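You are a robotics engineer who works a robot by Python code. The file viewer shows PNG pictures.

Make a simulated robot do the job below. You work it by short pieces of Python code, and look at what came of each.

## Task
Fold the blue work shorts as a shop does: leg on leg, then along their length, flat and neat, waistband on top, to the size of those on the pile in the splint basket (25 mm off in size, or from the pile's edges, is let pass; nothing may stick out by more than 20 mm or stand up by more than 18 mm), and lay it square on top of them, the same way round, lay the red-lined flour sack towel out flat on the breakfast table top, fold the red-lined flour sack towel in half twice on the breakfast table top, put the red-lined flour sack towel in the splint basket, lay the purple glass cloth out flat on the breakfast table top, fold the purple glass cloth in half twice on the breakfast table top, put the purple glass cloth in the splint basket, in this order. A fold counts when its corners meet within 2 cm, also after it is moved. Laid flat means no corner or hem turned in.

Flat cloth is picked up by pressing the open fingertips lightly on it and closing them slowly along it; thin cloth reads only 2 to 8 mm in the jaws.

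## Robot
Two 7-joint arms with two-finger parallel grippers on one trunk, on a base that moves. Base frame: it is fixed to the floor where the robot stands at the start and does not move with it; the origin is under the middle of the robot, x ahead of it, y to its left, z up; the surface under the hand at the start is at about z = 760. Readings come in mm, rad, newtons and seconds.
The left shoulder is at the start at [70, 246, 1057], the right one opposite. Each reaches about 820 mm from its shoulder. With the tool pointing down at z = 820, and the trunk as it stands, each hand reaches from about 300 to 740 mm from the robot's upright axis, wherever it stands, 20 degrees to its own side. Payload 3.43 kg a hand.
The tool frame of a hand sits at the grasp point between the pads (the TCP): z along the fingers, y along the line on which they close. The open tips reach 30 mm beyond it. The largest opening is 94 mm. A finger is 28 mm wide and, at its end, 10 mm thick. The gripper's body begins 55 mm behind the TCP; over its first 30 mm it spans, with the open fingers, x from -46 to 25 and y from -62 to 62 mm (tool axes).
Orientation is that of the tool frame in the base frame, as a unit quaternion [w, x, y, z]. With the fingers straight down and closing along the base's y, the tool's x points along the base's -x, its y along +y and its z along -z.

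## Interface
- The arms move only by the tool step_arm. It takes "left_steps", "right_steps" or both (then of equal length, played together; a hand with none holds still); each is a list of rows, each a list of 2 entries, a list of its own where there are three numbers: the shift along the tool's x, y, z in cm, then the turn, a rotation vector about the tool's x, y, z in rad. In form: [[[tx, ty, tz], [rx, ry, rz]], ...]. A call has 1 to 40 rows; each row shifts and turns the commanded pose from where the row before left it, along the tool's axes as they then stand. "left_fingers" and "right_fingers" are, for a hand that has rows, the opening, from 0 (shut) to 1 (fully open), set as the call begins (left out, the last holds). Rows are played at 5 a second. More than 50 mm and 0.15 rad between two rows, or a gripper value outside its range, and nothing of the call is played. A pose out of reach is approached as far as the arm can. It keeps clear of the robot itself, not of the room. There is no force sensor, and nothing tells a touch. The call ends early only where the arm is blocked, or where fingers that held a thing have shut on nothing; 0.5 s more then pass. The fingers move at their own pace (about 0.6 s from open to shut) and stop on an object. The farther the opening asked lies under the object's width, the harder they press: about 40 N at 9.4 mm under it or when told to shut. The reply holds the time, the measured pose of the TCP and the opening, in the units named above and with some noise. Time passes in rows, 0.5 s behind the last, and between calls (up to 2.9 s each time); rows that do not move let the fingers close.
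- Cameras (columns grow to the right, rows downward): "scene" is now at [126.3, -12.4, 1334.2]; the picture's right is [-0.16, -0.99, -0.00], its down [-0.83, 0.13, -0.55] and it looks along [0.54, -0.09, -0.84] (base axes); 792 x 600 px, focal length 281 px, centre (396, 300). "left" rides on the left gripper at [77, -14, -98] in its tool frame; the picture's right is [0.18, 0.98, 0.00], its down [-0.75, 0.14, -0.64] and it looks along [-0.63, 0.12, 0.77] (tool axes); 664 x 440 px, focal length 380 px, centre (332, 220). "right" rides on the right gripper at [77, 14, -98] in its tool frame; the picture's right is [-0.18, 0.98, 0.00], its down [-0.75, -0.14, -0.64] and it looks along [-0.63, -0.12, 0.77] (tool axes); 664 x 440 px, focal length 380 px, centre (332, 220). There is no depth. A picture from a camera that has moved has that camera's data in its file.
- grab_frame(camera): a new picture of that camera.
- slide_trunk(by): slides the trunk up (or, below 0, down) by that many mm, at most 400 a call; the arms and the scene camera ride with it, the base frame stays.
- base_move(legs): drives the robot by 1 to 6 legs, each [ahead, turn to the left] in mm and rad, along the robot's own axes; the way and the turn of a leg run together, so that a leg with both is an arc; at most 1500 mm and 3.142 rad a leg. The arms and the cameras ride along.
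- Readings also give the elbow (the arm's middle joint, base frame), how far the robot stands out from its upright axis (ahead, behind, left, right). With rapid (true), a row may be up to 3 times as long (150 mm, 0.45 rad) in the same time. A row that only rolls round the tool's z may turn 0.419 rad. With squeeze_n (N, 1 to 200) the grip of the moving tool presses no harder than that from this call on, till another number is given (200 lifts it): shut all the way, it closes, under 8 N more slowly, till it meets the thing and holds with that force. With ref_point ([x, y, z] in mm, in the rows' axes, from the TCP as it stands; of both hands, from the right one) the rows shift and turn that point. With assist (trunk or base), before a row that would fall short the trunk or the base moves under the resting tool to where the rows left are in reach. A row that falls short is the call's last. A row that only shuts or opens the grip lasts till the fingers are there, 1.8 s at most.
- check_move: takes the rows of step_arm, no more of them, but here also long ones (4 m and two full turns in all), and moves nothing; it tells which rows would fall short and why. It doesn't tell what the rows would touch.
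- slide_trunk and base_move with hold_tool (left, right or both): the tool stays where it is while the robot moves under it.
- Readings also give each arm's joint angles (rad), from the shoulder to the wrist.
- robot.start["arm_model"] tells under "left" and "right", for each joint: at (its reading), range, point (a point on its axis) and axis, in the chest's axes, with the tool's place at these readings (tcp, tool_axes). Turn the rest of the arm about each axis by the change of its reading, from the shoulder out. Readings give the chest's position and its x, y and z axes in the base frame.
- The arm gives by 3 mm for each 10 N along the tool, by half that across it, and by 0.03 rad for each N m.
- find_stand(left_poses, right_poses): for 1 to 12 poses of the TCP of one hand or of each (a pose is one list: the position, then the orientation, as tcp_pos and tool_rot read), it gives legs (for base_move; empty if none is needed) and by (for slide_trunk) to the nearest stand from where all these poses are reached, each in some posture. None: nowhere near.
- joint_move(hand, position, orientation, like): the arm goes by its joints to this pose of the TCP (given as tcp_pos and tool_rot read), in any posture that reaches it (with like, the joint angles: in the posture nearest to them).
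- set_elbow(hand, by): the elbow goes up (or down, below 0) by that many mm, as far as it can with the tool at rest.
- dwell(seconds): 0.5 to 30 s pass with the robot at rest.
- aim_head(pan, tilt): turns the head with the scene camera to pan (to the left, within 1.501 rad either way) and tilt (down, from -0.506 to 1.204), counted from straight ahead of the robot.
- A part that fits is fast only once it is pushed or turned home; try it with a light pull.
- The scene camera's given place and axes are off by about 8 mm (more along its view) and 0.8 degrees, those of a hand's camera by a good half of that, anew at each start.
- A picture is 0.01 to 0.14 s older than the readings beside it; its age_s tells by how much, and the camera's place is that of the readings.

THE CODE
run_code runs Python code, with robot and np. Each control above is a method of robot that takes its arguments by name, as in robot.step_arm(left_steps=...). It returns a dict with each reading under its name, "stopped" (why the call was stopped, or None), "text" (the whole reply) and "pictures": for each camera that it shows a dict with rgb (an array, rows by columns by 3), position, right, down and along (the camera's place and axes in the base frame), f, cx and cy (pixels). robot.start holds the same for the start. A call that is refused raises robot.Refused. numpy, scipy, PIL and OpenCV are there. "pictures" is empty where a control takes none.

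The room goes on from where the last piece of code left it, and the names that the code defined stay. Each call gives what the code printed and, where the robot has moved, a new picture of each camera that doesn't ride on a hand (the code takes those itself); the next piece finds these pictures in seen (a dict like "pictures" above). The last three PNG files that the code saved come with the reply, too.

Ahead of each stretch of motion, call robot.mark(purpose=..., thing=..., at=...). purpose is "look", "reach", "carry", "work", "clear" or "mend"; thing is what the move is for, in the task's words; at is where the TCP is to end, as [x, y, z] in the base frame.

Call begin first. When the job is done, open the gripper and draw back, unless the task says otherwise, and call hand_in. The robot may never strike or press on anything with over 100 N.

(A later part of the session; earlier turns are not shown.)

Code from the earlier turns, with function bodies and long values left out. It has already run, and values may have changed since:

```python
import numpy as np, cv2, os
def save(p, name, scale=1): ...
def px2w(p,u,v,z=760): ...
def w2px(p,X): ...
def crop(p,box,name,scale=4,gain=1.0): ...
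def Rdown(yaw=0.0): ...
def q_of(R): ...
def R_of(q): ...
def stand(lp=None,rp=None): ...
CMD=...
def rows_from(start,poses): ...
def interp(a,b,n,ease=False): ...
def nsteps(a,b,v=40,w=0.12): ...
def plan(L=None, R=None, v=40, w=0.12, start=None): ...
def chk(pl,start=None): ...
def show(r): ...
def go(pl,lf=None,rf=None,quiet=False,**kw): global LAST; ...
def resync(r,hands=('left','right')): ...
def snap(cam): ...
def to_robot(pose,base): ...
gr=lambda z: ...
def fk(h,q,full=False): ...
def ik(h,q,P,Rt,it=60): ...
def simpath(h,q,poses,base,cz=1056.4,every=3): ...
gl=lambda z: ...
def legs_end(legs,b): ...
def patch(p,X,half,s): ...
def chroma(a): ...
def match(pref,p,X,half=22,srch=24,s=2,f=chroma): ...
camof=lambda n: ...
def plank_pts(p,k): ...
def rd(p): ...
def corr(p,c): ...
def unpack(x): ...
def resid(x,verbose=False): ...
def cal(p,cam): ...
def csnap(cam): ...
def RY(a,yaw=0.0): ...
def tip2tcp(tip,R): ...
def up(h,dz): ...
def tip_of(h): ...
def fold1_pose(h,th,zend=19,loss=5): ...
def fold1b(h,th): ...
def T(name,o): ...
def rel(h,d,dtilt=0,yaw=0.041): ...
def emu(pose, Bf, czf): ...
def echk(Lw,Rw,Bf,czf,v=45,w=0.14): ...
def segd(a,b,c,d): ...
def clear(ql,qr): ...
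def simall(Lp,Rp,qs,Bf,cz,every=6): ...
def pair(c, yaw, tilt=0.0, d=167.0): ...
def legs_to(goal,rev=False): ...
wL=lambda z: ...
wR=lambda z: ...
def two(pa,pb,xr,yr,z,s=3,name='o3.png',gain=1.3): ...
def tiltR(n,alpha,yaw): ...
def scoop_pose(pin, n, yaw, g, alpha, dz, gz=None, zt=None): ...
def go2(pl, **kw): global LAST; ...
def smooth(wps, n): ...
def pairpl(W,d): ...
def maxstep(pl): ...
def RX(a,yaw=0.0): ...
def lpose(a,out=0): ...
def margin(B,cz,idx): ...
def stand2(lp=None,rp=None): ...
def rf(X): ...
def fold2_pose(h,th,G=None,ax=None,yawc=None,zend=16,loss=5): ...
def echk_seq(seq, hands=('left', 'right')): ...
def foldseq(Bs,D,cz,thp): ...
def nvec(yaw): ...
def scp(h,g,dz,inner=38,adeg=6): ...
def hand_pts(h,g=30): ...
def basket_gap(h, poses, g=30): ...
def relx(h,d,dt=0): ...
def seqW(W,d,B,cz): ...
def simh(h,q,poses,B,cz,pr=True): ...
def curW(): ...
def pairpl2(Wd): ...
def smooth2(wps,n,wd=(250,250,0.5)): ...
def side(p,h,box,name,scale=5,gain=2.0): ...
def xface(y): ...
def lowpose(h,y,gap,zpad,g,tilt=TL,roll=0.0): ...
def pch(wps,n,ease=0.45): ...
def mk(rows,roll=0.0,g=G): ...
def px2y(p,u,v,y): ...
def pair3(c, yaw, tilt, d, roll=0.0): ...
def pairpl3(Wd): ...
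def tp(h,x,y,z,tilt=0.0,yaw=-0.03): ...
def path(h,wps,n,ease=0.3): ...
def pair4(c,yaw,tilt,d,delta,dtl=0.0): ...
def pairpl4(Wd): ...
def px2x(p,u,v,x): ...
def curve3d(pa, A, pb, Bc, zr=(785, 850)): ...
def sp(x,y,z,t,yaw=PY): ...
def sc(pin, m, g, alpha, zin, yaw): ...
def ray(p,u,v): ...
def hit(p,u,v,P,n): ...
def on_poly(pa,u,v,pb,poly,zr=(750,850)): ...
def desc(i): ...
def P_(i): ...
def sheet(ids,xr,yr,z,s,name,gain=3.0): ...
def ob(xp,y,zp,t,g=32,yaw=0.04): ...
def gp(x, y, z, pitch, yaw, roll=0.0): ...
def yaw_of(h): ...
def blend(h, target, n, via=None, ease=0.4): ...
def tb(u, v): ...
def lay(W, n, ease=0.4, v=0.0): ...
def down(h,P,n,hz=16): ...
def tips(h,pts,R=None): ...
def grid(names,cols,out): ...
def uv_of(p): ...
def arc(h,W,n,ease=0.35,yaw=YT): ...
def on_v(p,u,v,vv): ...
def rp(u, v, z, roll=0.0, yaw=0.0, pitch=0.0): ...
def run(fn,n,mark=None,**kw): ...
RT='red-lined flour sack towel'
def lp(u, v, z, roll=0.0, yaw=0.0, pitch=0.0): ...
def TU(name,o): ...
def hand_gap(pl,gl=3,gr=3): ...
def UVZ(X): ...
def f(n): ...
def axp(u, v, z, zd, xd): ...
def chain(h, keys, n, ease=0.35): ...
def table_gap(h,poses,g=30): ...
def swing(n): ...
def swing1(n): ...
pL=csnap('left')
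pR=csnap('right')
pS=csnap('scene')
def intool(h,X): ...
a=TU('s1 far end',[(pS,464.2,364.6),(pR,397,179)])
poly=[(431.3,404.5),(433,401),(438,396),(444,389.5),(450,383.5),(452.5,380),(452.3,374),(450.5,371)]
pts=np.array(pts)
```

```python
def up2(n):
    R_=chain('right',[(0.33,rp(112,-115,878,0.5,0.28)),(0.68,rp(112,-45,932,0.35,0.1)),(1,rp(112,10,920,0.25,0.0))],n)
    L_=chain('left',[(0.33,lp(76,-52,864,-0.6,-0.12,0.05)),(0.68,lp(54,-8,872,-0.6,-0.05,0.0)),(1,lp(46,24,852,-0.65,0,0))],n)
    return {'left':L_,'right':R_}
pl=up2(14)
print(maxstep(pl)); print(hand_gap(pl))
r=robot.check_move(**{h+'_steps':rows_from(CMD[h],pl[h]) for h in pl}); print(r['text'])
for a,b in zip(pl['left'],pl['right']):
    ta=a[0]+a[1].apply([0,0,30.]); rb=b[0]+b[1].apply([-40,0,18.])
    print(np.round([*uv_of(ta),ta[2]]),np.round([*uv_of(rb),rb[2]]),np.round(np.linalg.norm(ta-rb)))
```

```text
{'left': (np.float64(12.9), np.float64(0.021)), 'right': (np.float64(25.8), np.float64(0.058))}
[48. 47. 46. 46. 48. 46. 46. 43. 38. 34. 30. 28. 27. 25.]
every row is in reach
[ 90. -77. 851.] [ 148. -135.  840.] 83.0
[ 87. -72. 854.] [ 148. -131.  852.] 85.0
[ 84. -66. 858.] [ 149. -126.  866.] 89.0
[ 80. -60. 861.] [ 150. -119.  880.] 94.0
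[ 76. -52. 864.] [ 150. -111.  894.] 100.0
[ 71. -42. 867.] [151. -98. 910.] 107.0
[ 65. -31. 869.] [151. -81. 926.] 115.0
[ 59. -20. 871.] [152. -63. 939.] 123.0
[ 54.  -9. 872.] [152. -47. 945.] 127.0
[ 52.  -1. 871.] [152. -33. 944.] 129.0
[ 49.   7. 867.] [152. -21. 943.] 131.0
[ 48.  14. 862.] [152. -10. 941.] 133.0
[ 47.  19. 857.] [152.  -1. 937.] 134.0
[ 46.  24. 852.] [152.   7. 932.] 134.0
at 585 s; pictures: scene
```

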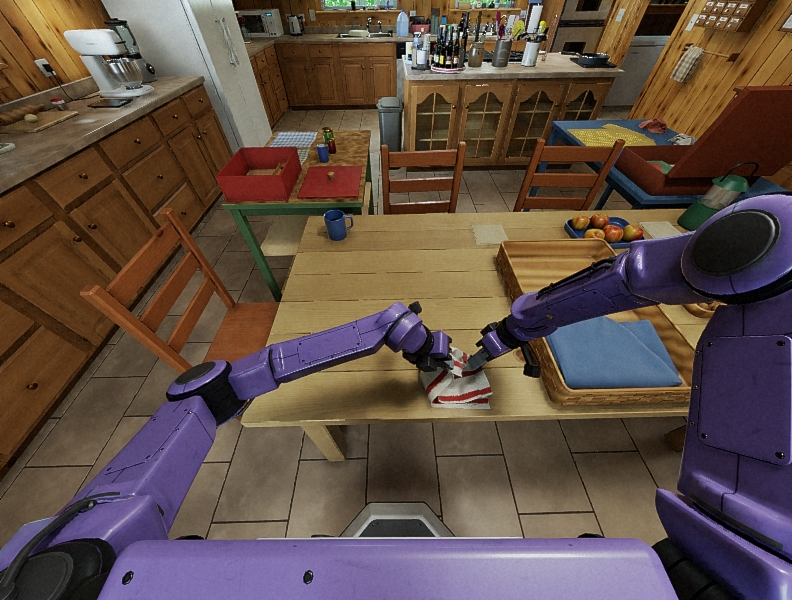

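```python
r=run(up2,14,('mend',RT))
pL=csnap('left'); pR=csnap('right'); pS=csnap('scene')
save(pL,'L.png',2); save(pR,'R.png',2); crop(pS,(370,300,530,440),'S.png',6,1.2)
```

```text
14 rows {'left': (12.9, 0.021), 'right': (25.8, 0.058)}
t 588.6 stopped None base [-87.4, -62.1, 0.028] chest z 1153
 left [319.  -57.1 877. ] err [ 0.7 -1.3  1.1] rot err 0.003 w 3.1 j [0.85 0.68 1.95 2.02 0.92 1.28 0.82] elbow [161.0, 356.0, 1002.0]
 right [386.  -92.3 948.3] err [-0.   0.  -0.8] rot err 0.002 w 2.7 j [ 2.56 -0.25  0.27  1.82  0.68 -0.77  0.17] elbow [164.0, -218.0, 1370.0]
at 589 s; pictures: scene, L.png, R.png, S.png
```

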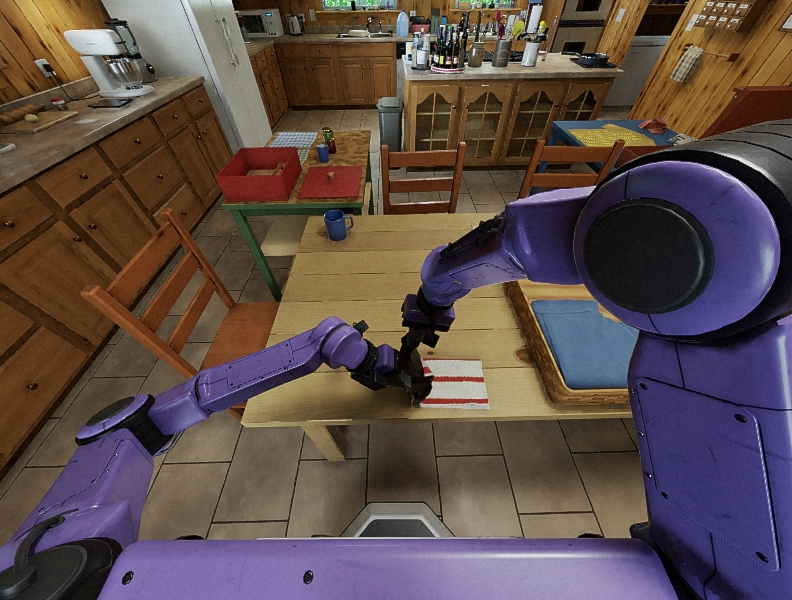

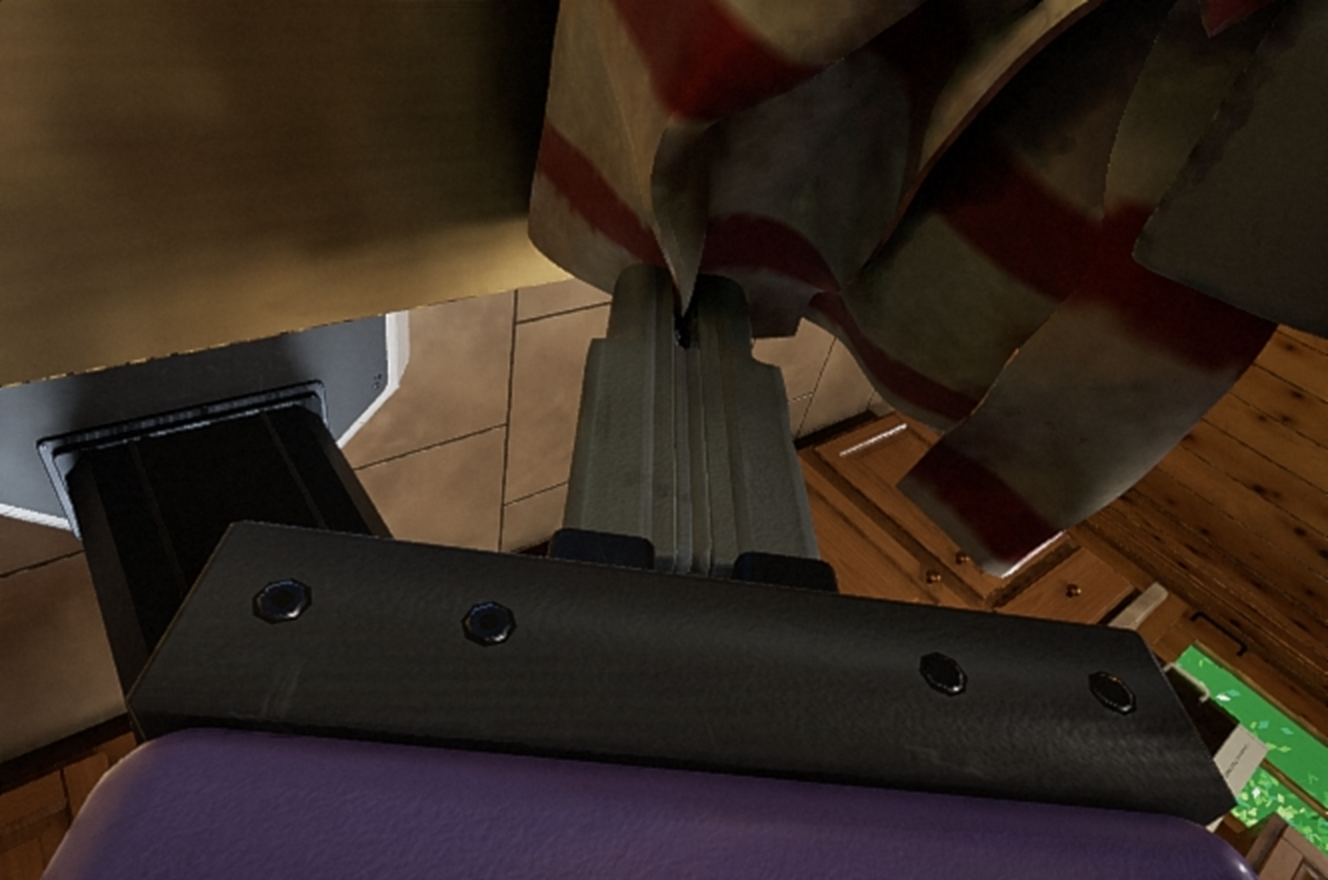

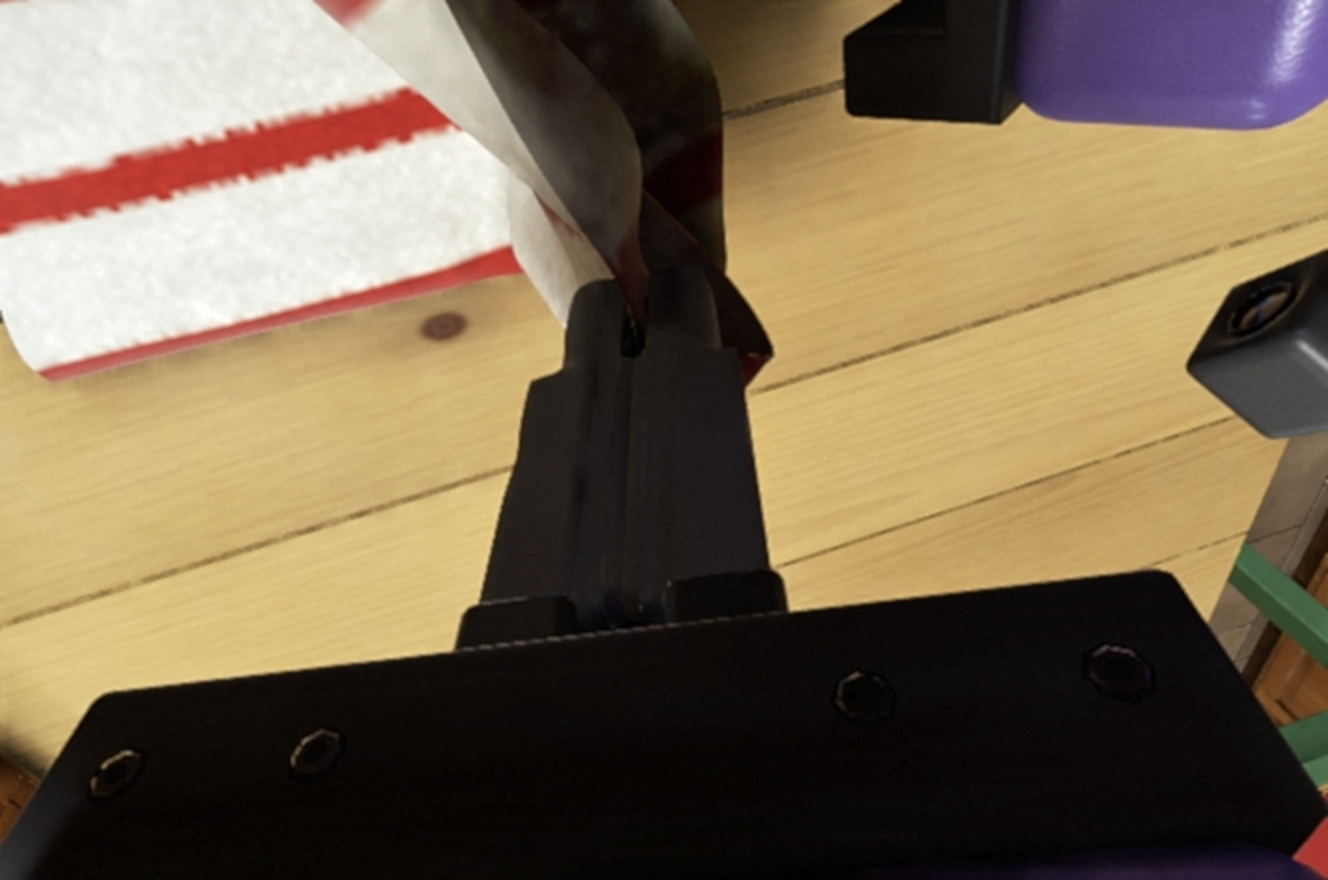

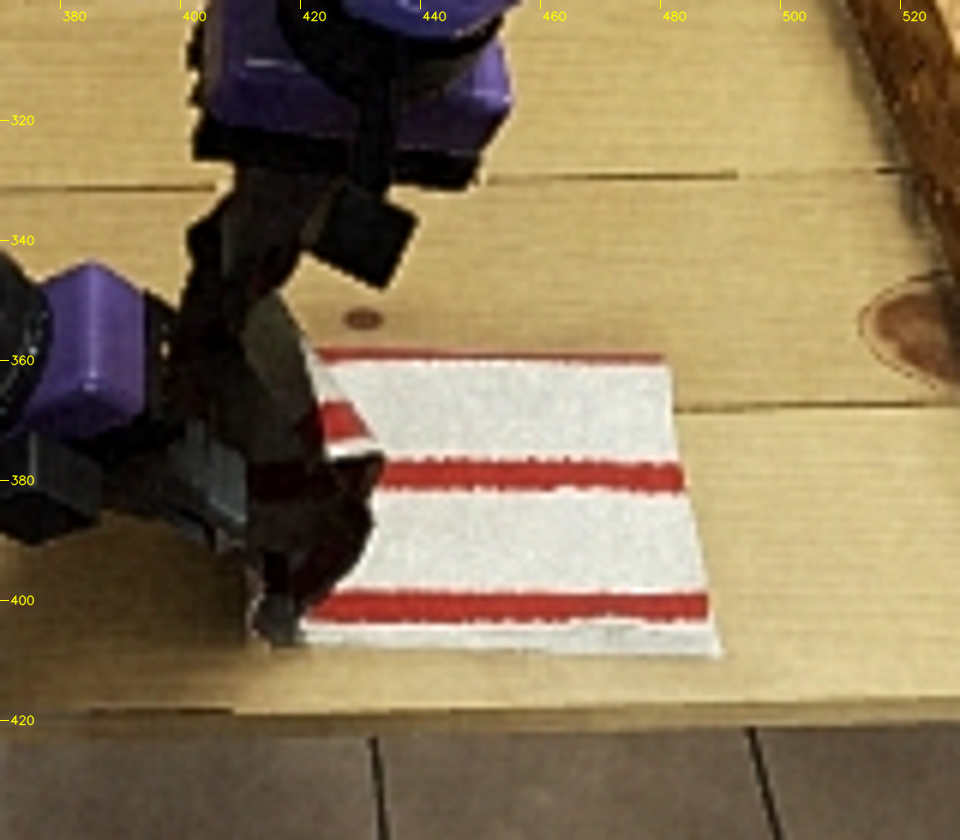

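```python
crop(pS,(390,340,450,415),'S.png',14,2.5); crop(pL,(250,0,664,300),'Lc.png',3,2.8)
a=TU('Tcorner',[(pS,433.3,375.5),(pL,501,288)]); print(intool('right',a))
for px in [(263,110),(270,125),(287,138),(275,40),(280,0)]:
    print(px,np.round(uv_of(px2w(pL,*px,770))))
```

```text
Tcorner [ 23.2 -24.  924.5] [6.8 6.8]
[ 88.8 -31.8 -12.8]
(263, 110) [30.  9.]
(270, 125) [20.  3.]
(287, 138) [  9. -10.]
(275, 40) [68.  5.]
(280, 0) [87.  4.]
at 589 s; pictures: S.png, Lc.png
```

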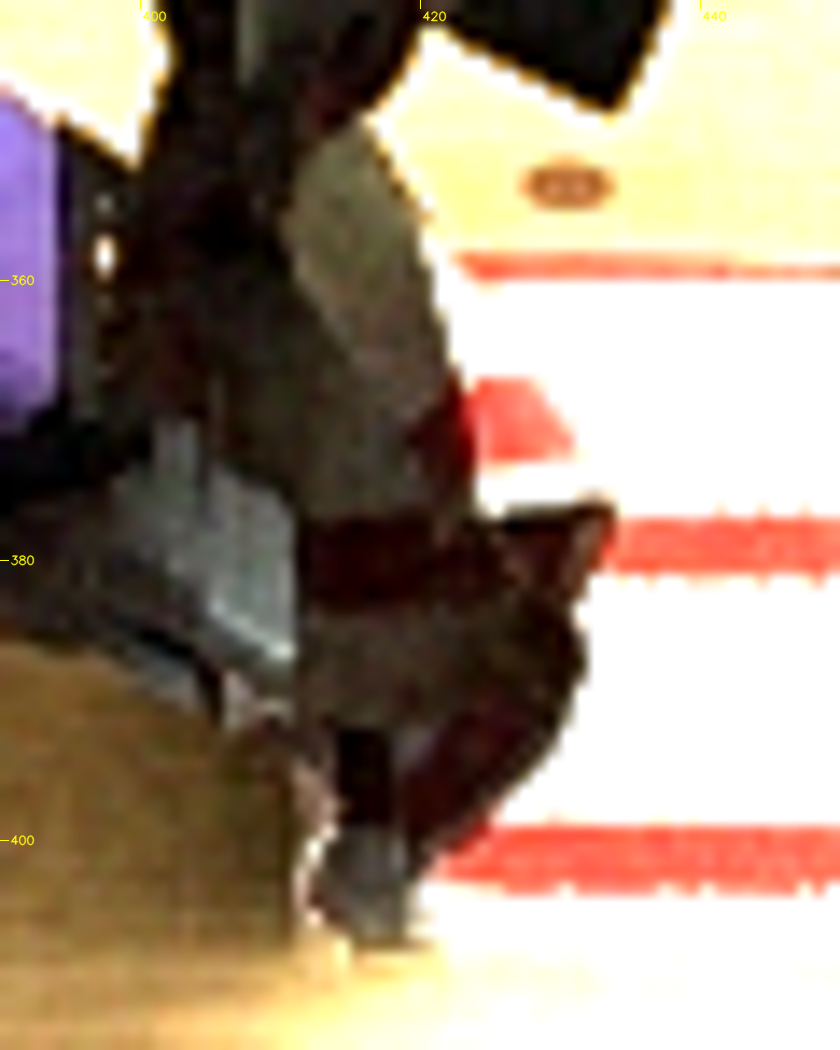

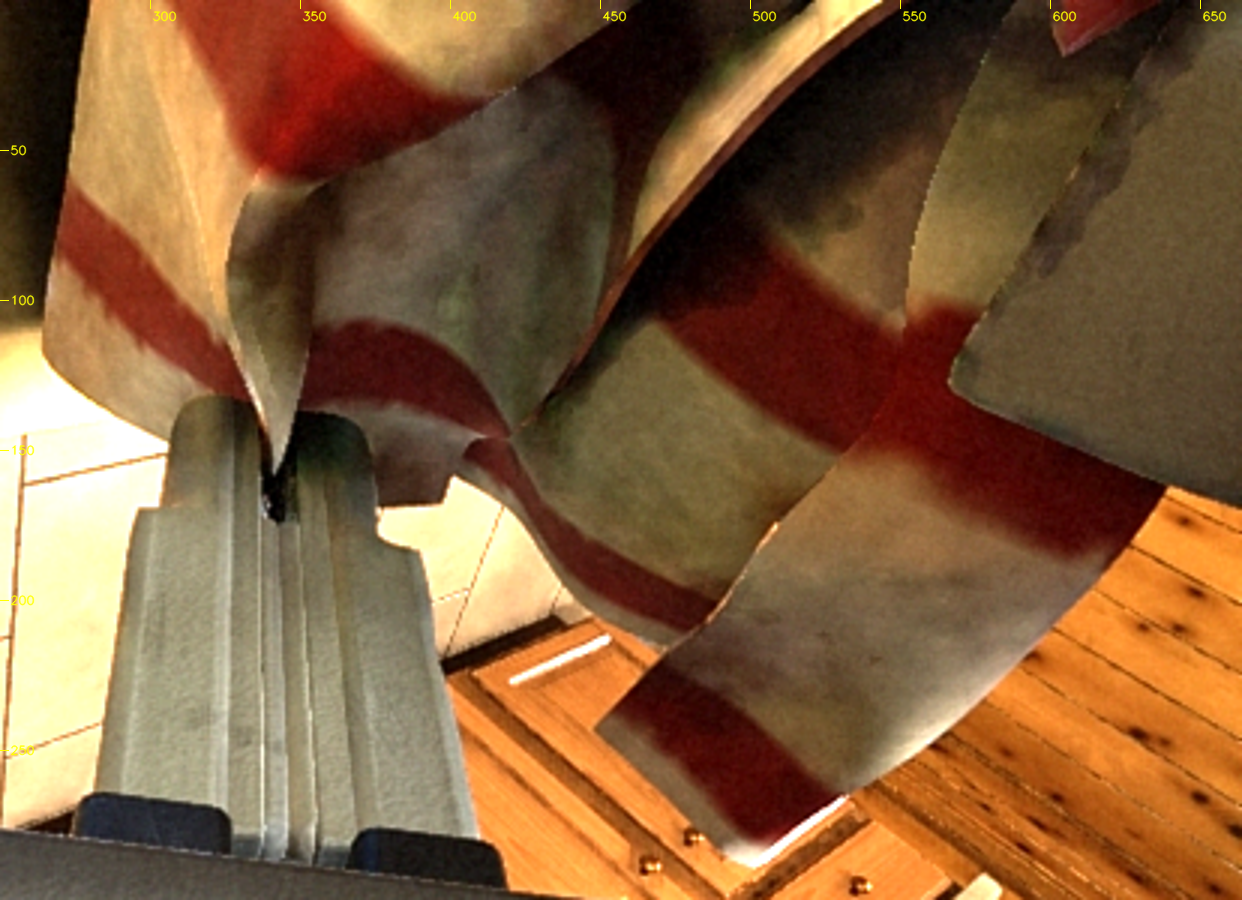

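```python
def over1(n):
    R_=chain('right',[(0.3,rp(112,-45,908,0.4,0.0)),(0.65,rp(111,-108,874,0.55,0.05)),(1,rp(108,-153,818,0.65,0.1))],n)
    L_=chain('left',[(0.3,lp(43,4,843,-0.68,0,0)),(0.65,lp(40,-26,838,-0.72,0,0)),(1,lp(40,-58,825,-0.78,0,0))],n)
    return {'left':L_,'right':R_}
pl=over1(14)
print(maxstep(pl)); print(hand_gap(pl))
for a,b in zip(pl['left'],pl['right']):
    ta=a[0]+a[1].apply([0,0,30.]); rb=b[0]+b[1].apply([-40,0,18.])
    print(np.round([*uv_of(ta),ta[2]]),np.round([*uv_of(rb),rb[2]]),np.round(np.linalg.norm(ta-rb)))
```

```text
{'left': (np.float64(7.6), np.float64(0.014)), 'right': (np.float64(19.2), np.float64(0.039))}
[32. 37. 44. 52. 61. 72. 81. 85. 87. 88. 89. 89. 90. 91.]
[ 45.  21. 850.] [152.  -3. 931.] 136.0
[ 45.  17. 848.] [152. -14. 929.] 138.0
[ 44.  13. 846.] [152. -27. 926.] 140.0
[ 43.   8. 844.] [152. -41. 922.] 142.0
[ 43.   2. 842.] [152. -55. 917.] 144.0
[ 42.  -5. 841.] [152. -71. 911.] 146.0
[ 41. -13. 840.] [152. -87. 902.] 147.0
[ 40. -20. 839.] [ 151. -102.  893.] 148.0
[ 40. -28. 838.] [ 151. -115.  883.] 148.0
[ 40. -35. 835.] [ 150. -127.  872.] 148.0
[ 40. -42. 833.] [ 150. -137.  861.] 148.0
[ 40. -48. 830.] [ 149. -145.  850.] 148.0
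[ 40. -53. 827.] [ 148. -152.  839.] 147.0
[ 40. -58. 825.] [ 148. -157.  830.] 147.0
at 589 s; pictures: none, as the robot has not moved
```

```python
def over1(n):
    R_=chain('right',[(0.3,rp(112,-45,906,0.4,0.0)),(0.65,rp(111,-108,872,0.55,0.05)),(1,rp(108,-153,818,0.65,0.1))],n)
    L_=chain('left',[(0.3,lp(47,-6,846,-0.68,0,0)),(0.65,lp(47,-48,838,-0.72,0,0)),(1,lp(46,-80,817,-0.78,0,0))],n)
    return {'left':L_,'right':R_}
pl=over1(14)
print(hand_gap(pl),[int(np.linalg.norm(a[0]+a[1].apply([14,0,30.])-b[0]-b[1].apply([-40,0,18.]))) for a,b in zip(pl['left'],pl['right'])])
r=run(over1,14,('work',RT))
pL=csnap('left'); pR=csnap('right'); pS=csnap('scene')
save(pL,'L.png',2); save(pR,'R.png',2); crop(pS,(390,320,510,430),'S.png',8,1.2)
```

```text
[30. 35. 40. 45. 52. 60. 63. 64. 66. 66. 66. 66. 67. 68.] [123, 123, 123, 123, 123, 122, 121, 120, 119, 118, 118, 117, 117, 117]
14 rows {'left': (10.7, 0.014), 'right': (19.2, 0.039)}
t 592.6 stopped None base [-87.4, -62.1, 0.028] chest z 1152
 left [ 323.1 -158.   840.2] err [ 0.2 -1.3  1.9] rot err 0.002 w 3.1 j [0.78 0.39 1.88 1.78 0.85 1.09 0.87] elbow [176.0, 280.0, 962.0]
 right [ 390.3 -266.7  841.5] err [ 0.4 -0.6 -0.4] rot err 0.003 w 2.7 j [ 2.18  0.52  0.11  1.77  0.57 -0.74 -0.59] elbow [217.0, -437.0, 1272.0]
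at 593 s; pictures: scene, L.png, R.png, S.png
```

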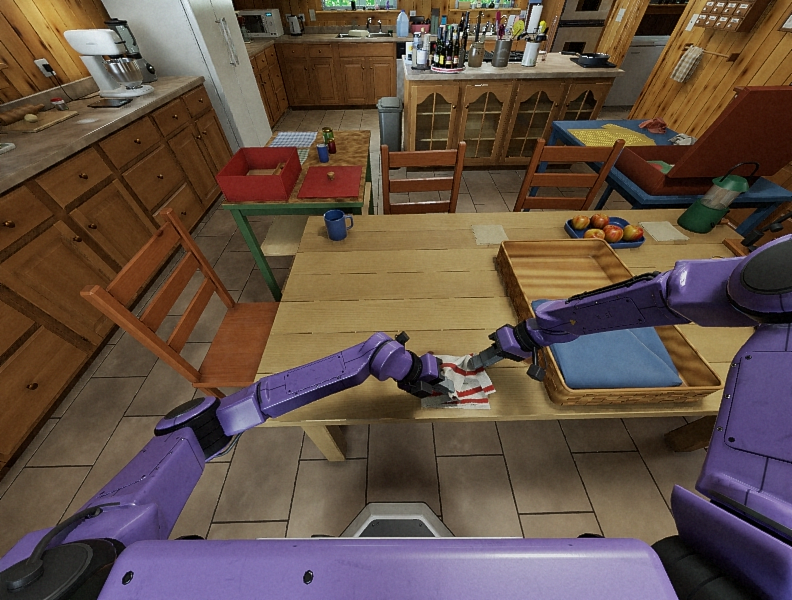

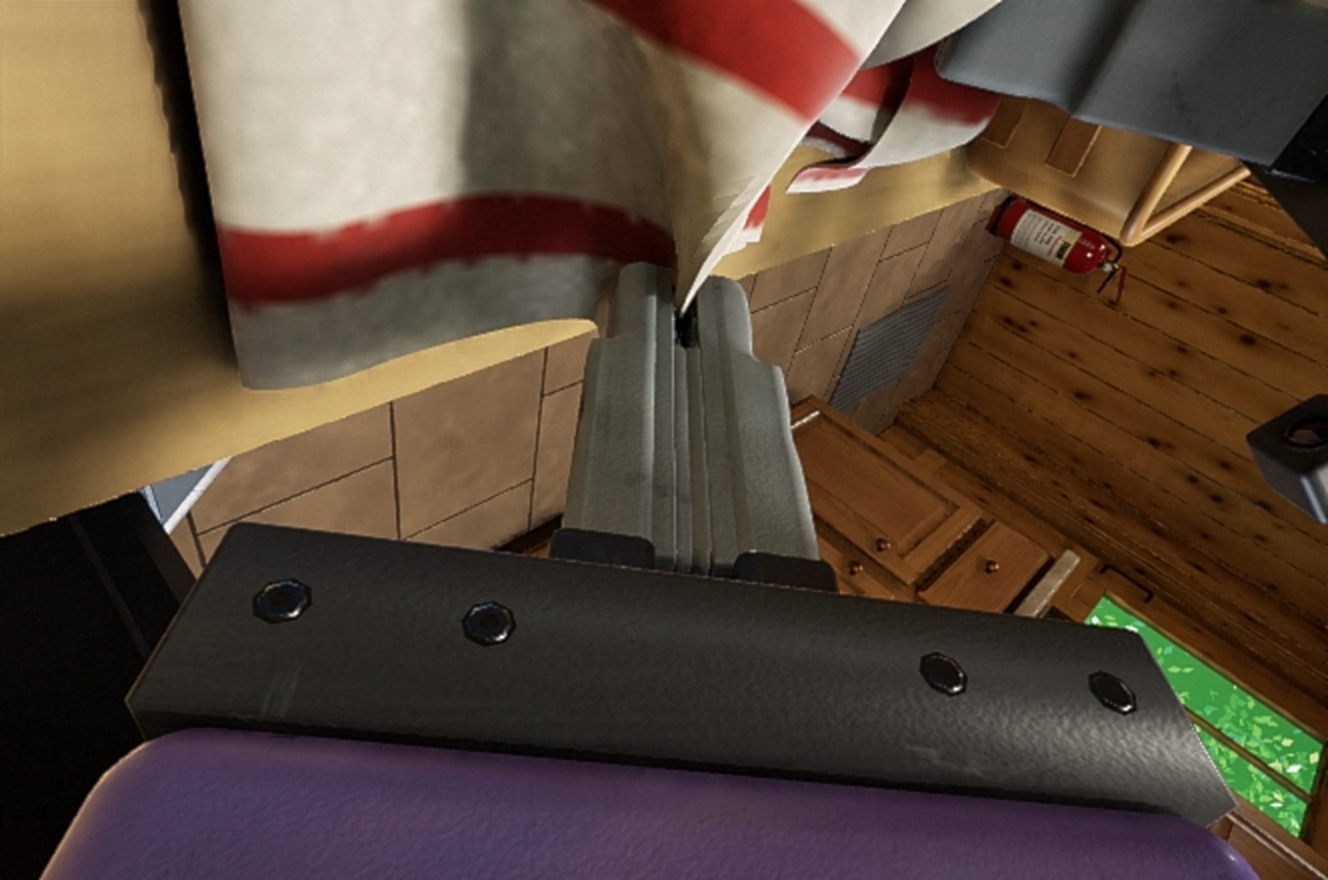

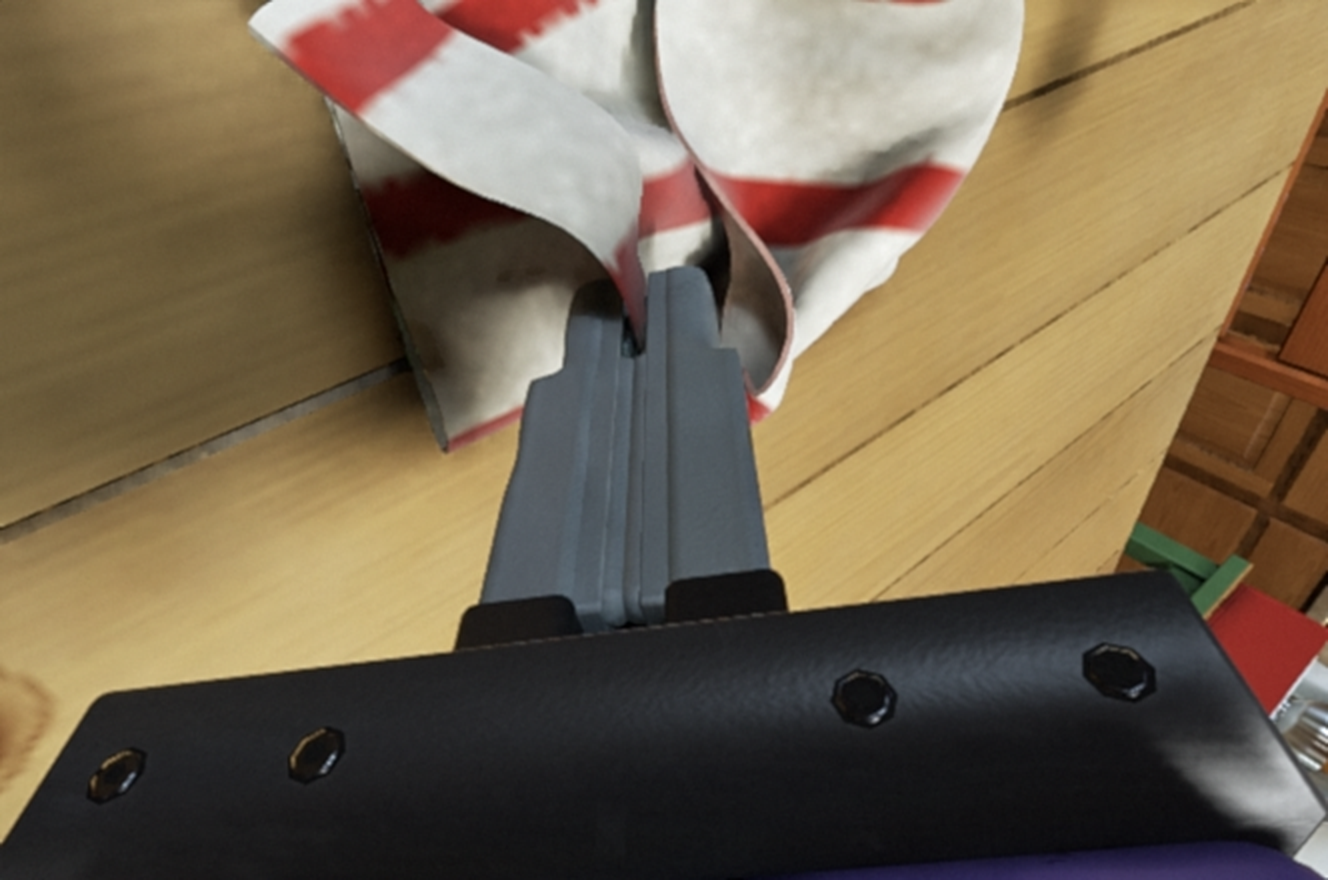

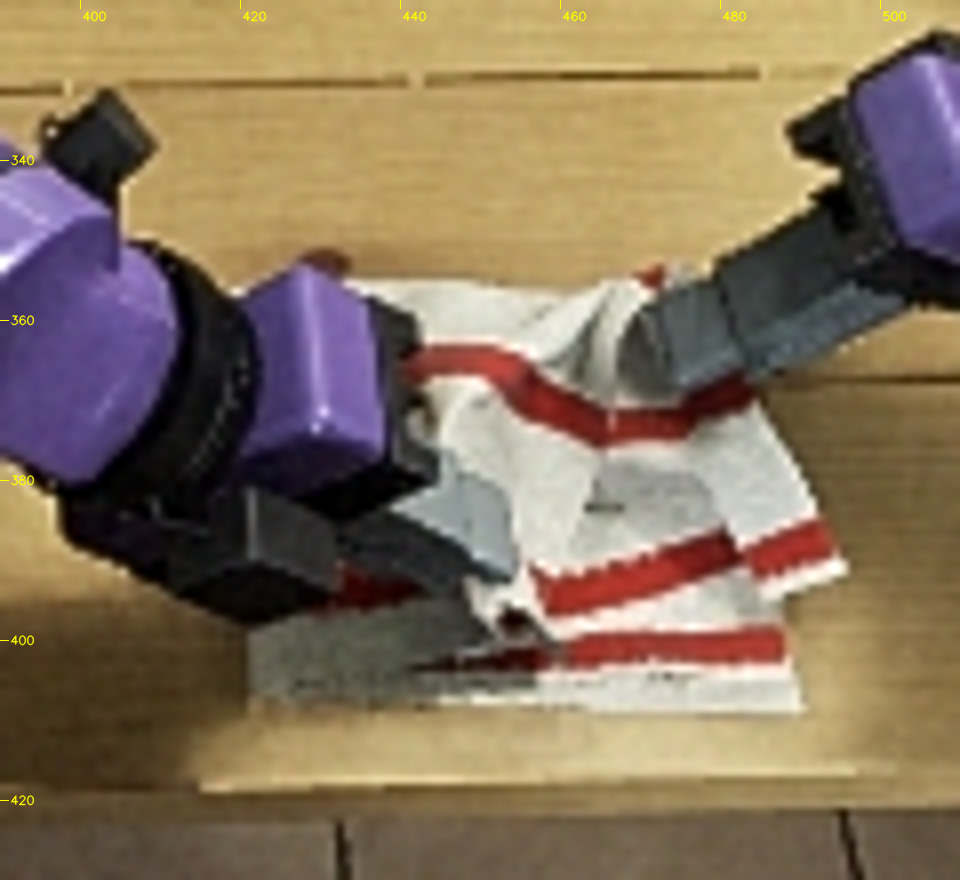

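```python
crop(pS,(415,345,505,415),'S.png',14,1.2); crop(pL,(330,0,510,170),'Lc.png',6,1.0)
a=TU('Tcorner',[(pS,495.7,391.7),(pR,125,12)]); print(intool('right',a))
for px in [(121,190),(108,115),(90,0)]:
    print(px,np.round(uv_of(px2w(pL,*px,768))))
print('R rib end',np.round(uv_of(px2w(pR,222,226,761)),1))
print('R corner',np.round(uv_of(px2w(pS,490.2,409,759)),1))
```

```text
Tcorner [  50.9 -196.3  787.2] [1.1 1.1]
[ 62.2 -47.2  -1.7]
(121, 190) [ 26. -15.]
(108, 115) [ 58. -16.]
(90, 0) [ 93. -17.]
R rib end [ 156.4 -184.5]
R corner [  18.2 -182.5]
at 593 s; pictures: S.png, Lc.png
```

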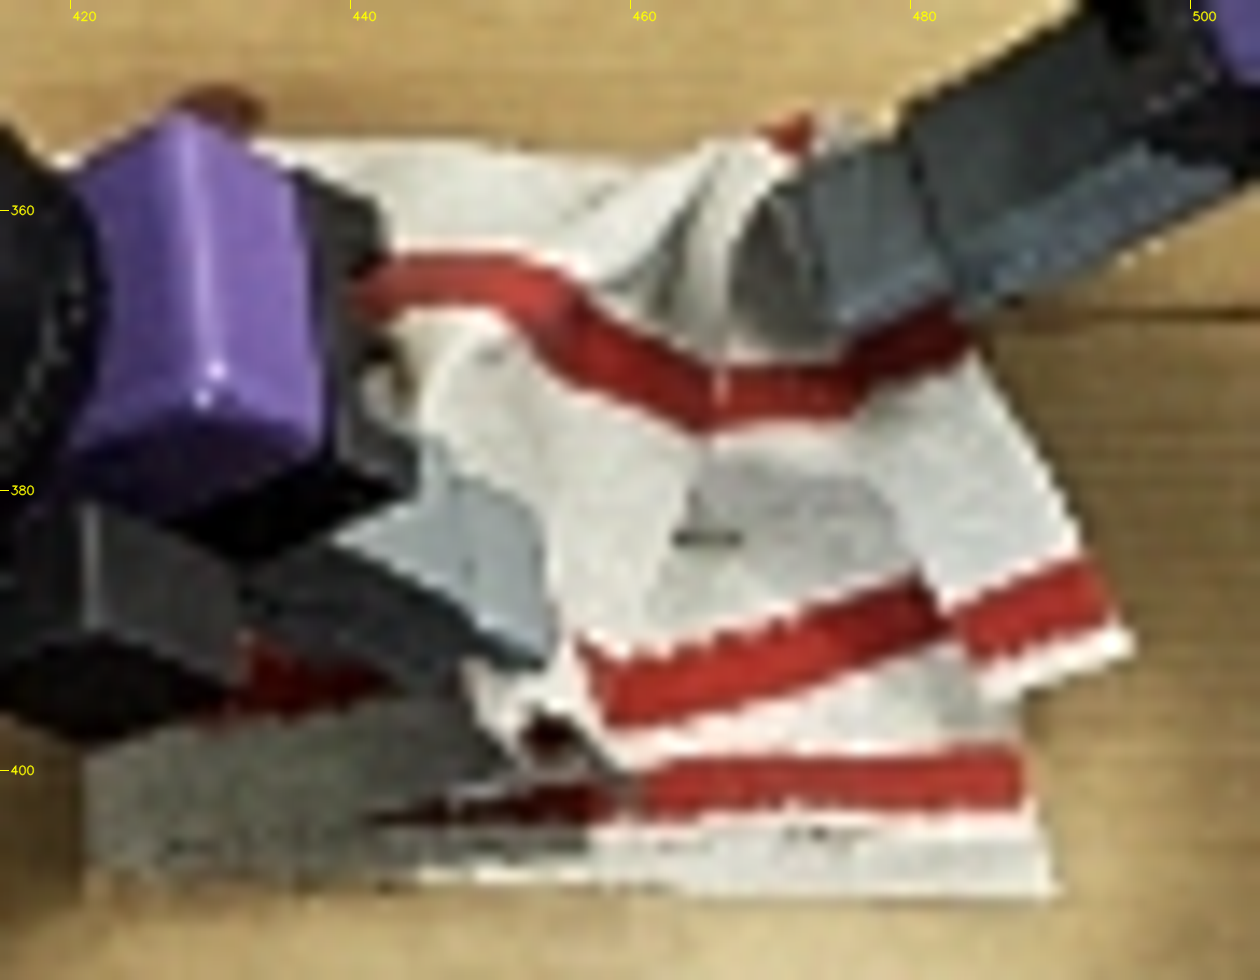

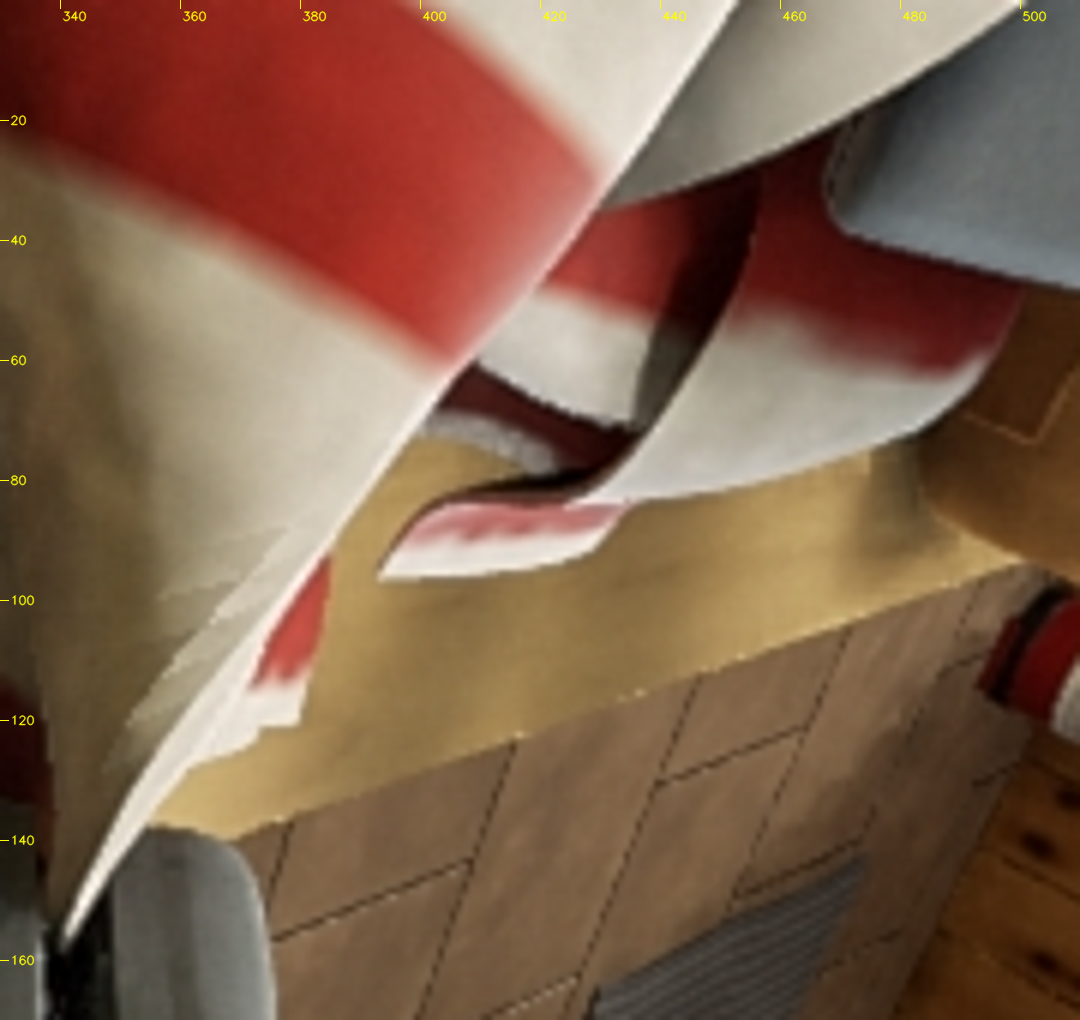

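```python
poly=[(121,190),(130,195),(150,193),(180,185),(215,172),(250,163),(280,160),(297,163)]
for px in [(421,404),(422.5,406.5),(427,406),(433,405),(440,403.4),(446,402),(451.5,400)]:
    X,e=on_poly(pS,*px,pL,poly,(755,830)); print(px,np.round([*uv_of(X),X[2]]),e)
TU('T crease near',[(pS,485.3,395),(pL,393,96)])
TU('T corner',[(pS,495.7,391.7),(pL,429,92)])
crop(pS,(412,385,470,415),'S.png',20,1.5); crop(pL,(100,100,330,220),'Lc.png',5,1.4); crop(pR,(100,0,420,130),'Rc.png',4,1.0)
```

```text
(421, 404) [ 29. -12. 772.] 4.0
(422.5, 406.5) [ 25. -16. 767.] 0.3
(427, 406) [ 24. -27. 772.] 0.3
(433, 405) [ 25. -41. 774.] 0.3
(440, 403.4) [ 28. -58. 776.] 0.5
(446, 402) [ 29. -73. 781.] 0.4
(451.5, 400) [ 31. -85. 790.] 0.2
T crease near [  45.3 -171.9  778.3] [0.5 0.5]
T corner [  48.6 -195.8  788.3] [0.8 0.8]
at 593 s; pictures: S.png, Lc.png, Rc.png
```

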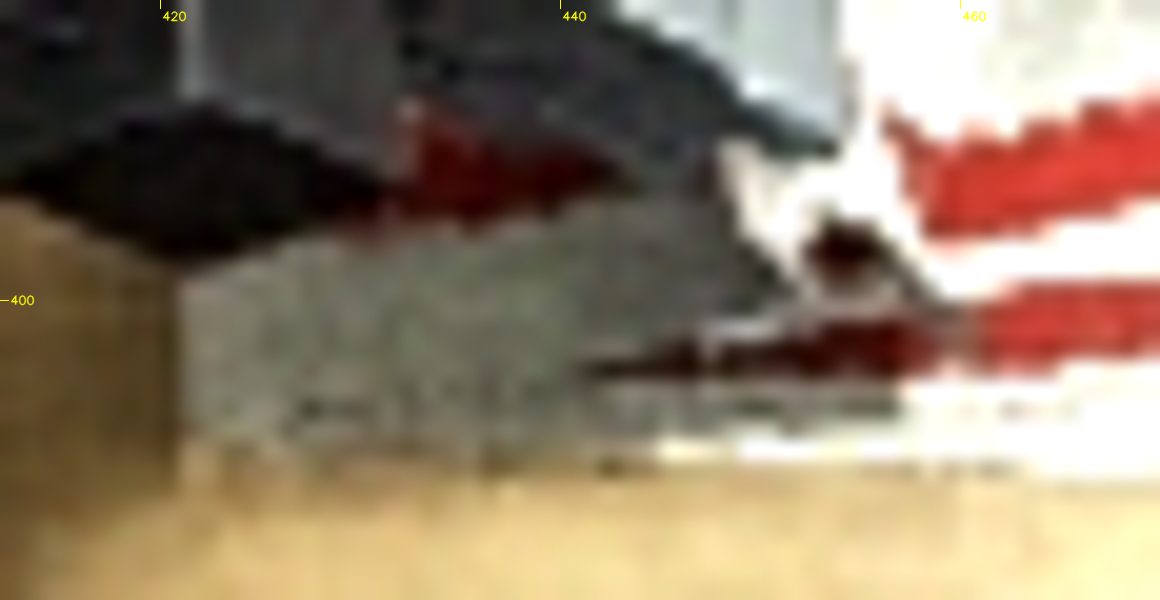

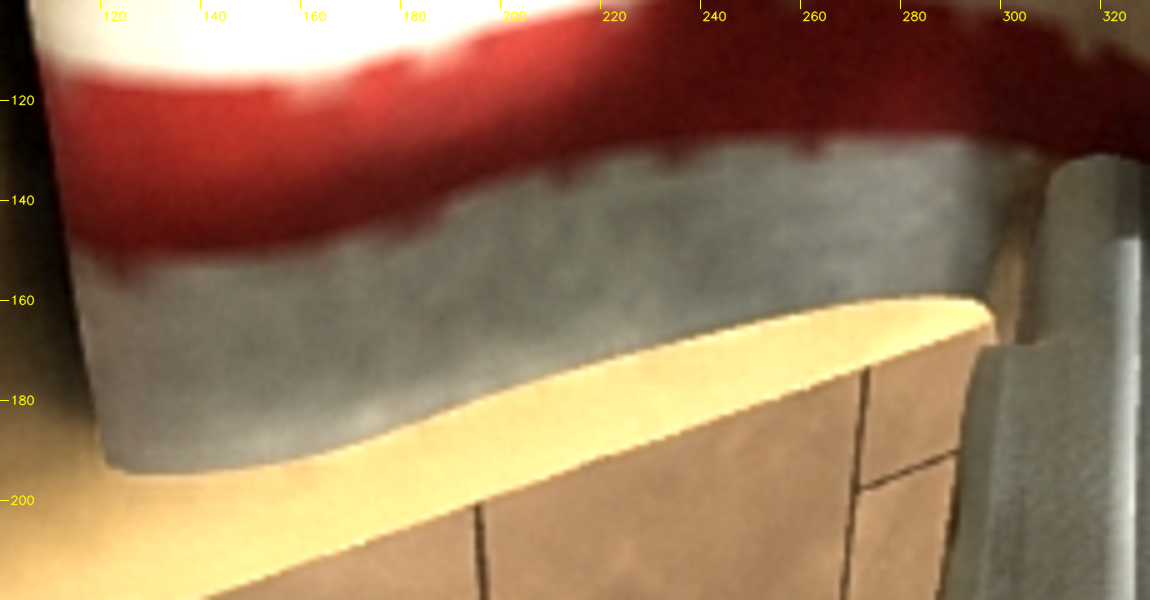

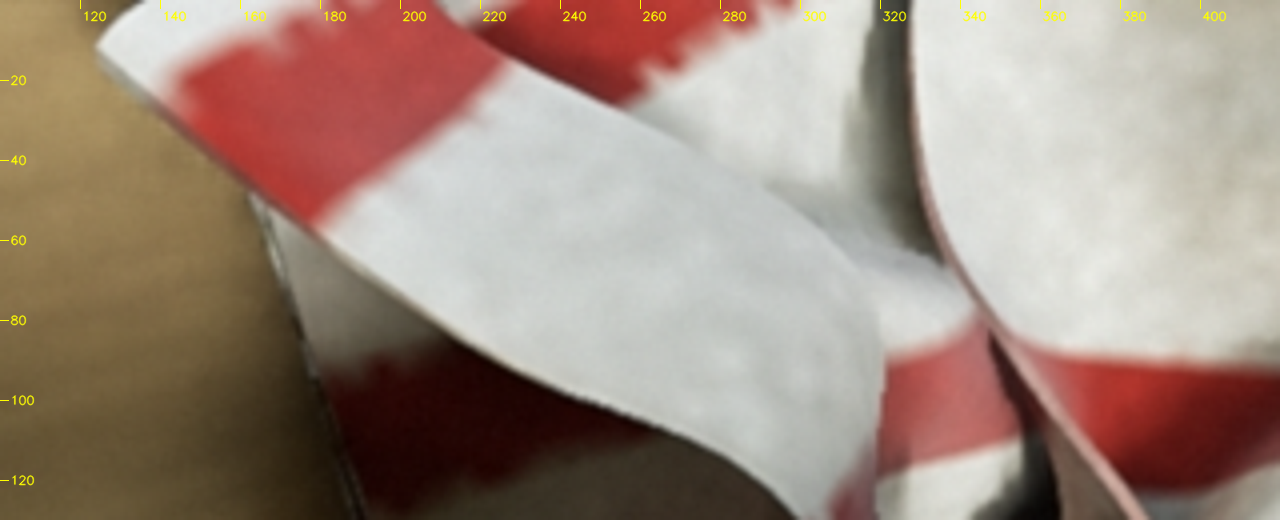

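```python
def up3(n):
    R_=chain('right',[(0.3,rp(111,-108,882,0.55,0.05)),(0.62,rp(112,-42,926,0.4,0.0)),(0.85,rp(112,8,918,0.33,0.0)),(1,rp(112,30,897,0.33,0.0))],n)
    L_=chain('left',[(0.3,lp(48,-50,848,-0.72,0,0)),(0.62,lp(48,-5,864,-0.68,0,0)),(0.85,lp(48,27,852,-0.65,0,0)),(1,lp(48,42,834,-0.65,0,0))],n)
    return {'left':L_,'right':R_}
pl=up3(15)
g=hand_gap(pl); print(g,[int(np.linalg.norm(a[0]+a[1].apply([14,0,30.])-b[0]-b[1].apply([-40,0,18.]))) for a,b in zip(pl['left'],pl['right'])])
if g.min()>15:
    r=run(up3,15,('mend',RT))
    pL=csnap('left'); pR=csnap('right'); pS=csnap('scene')
    crop(pL,(100,0,664,330),'L.png',2,2.2); save(pR,'R.png',2); crop(pS,(370,320,500,430),'S.png',8,1.8)
```

```text
[67. 65. 64. 64. 63. 62. 61. 53. 47. 41. 36. 31. 29. 28. 26.] [117, 116, 116, 117, 117, 119, 121, 123, 123, 121, 121, 120, 120, 119, 117]
15 rows {'left': (12.3, 0.014), 'right': (22.7, 0.039)}
t 596.3 stopped None base [-87.4, -62.1, 0.028] chest z 1153
 left [319.4 -39.  859.2] err [-0.1 -1.3  1.3] rot err 0.003 w 3.1 j [0.83 0.74 1.93 2.02 0.95 1.23 0.78] elbow [149.0, 368.0, 1003.0]
 right [385.8 -73.4 925.2] err [ 0.6  1.2 -0.2] rot err 0.005 w 2.7 j [ 2.47 -0.21  0.3   1.8   0.69 -0.69  0.1 ] elbow [185.0, -229.0, 1355.0]
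at 596 s; pictures: scene, L.png, R.png, S.png
```

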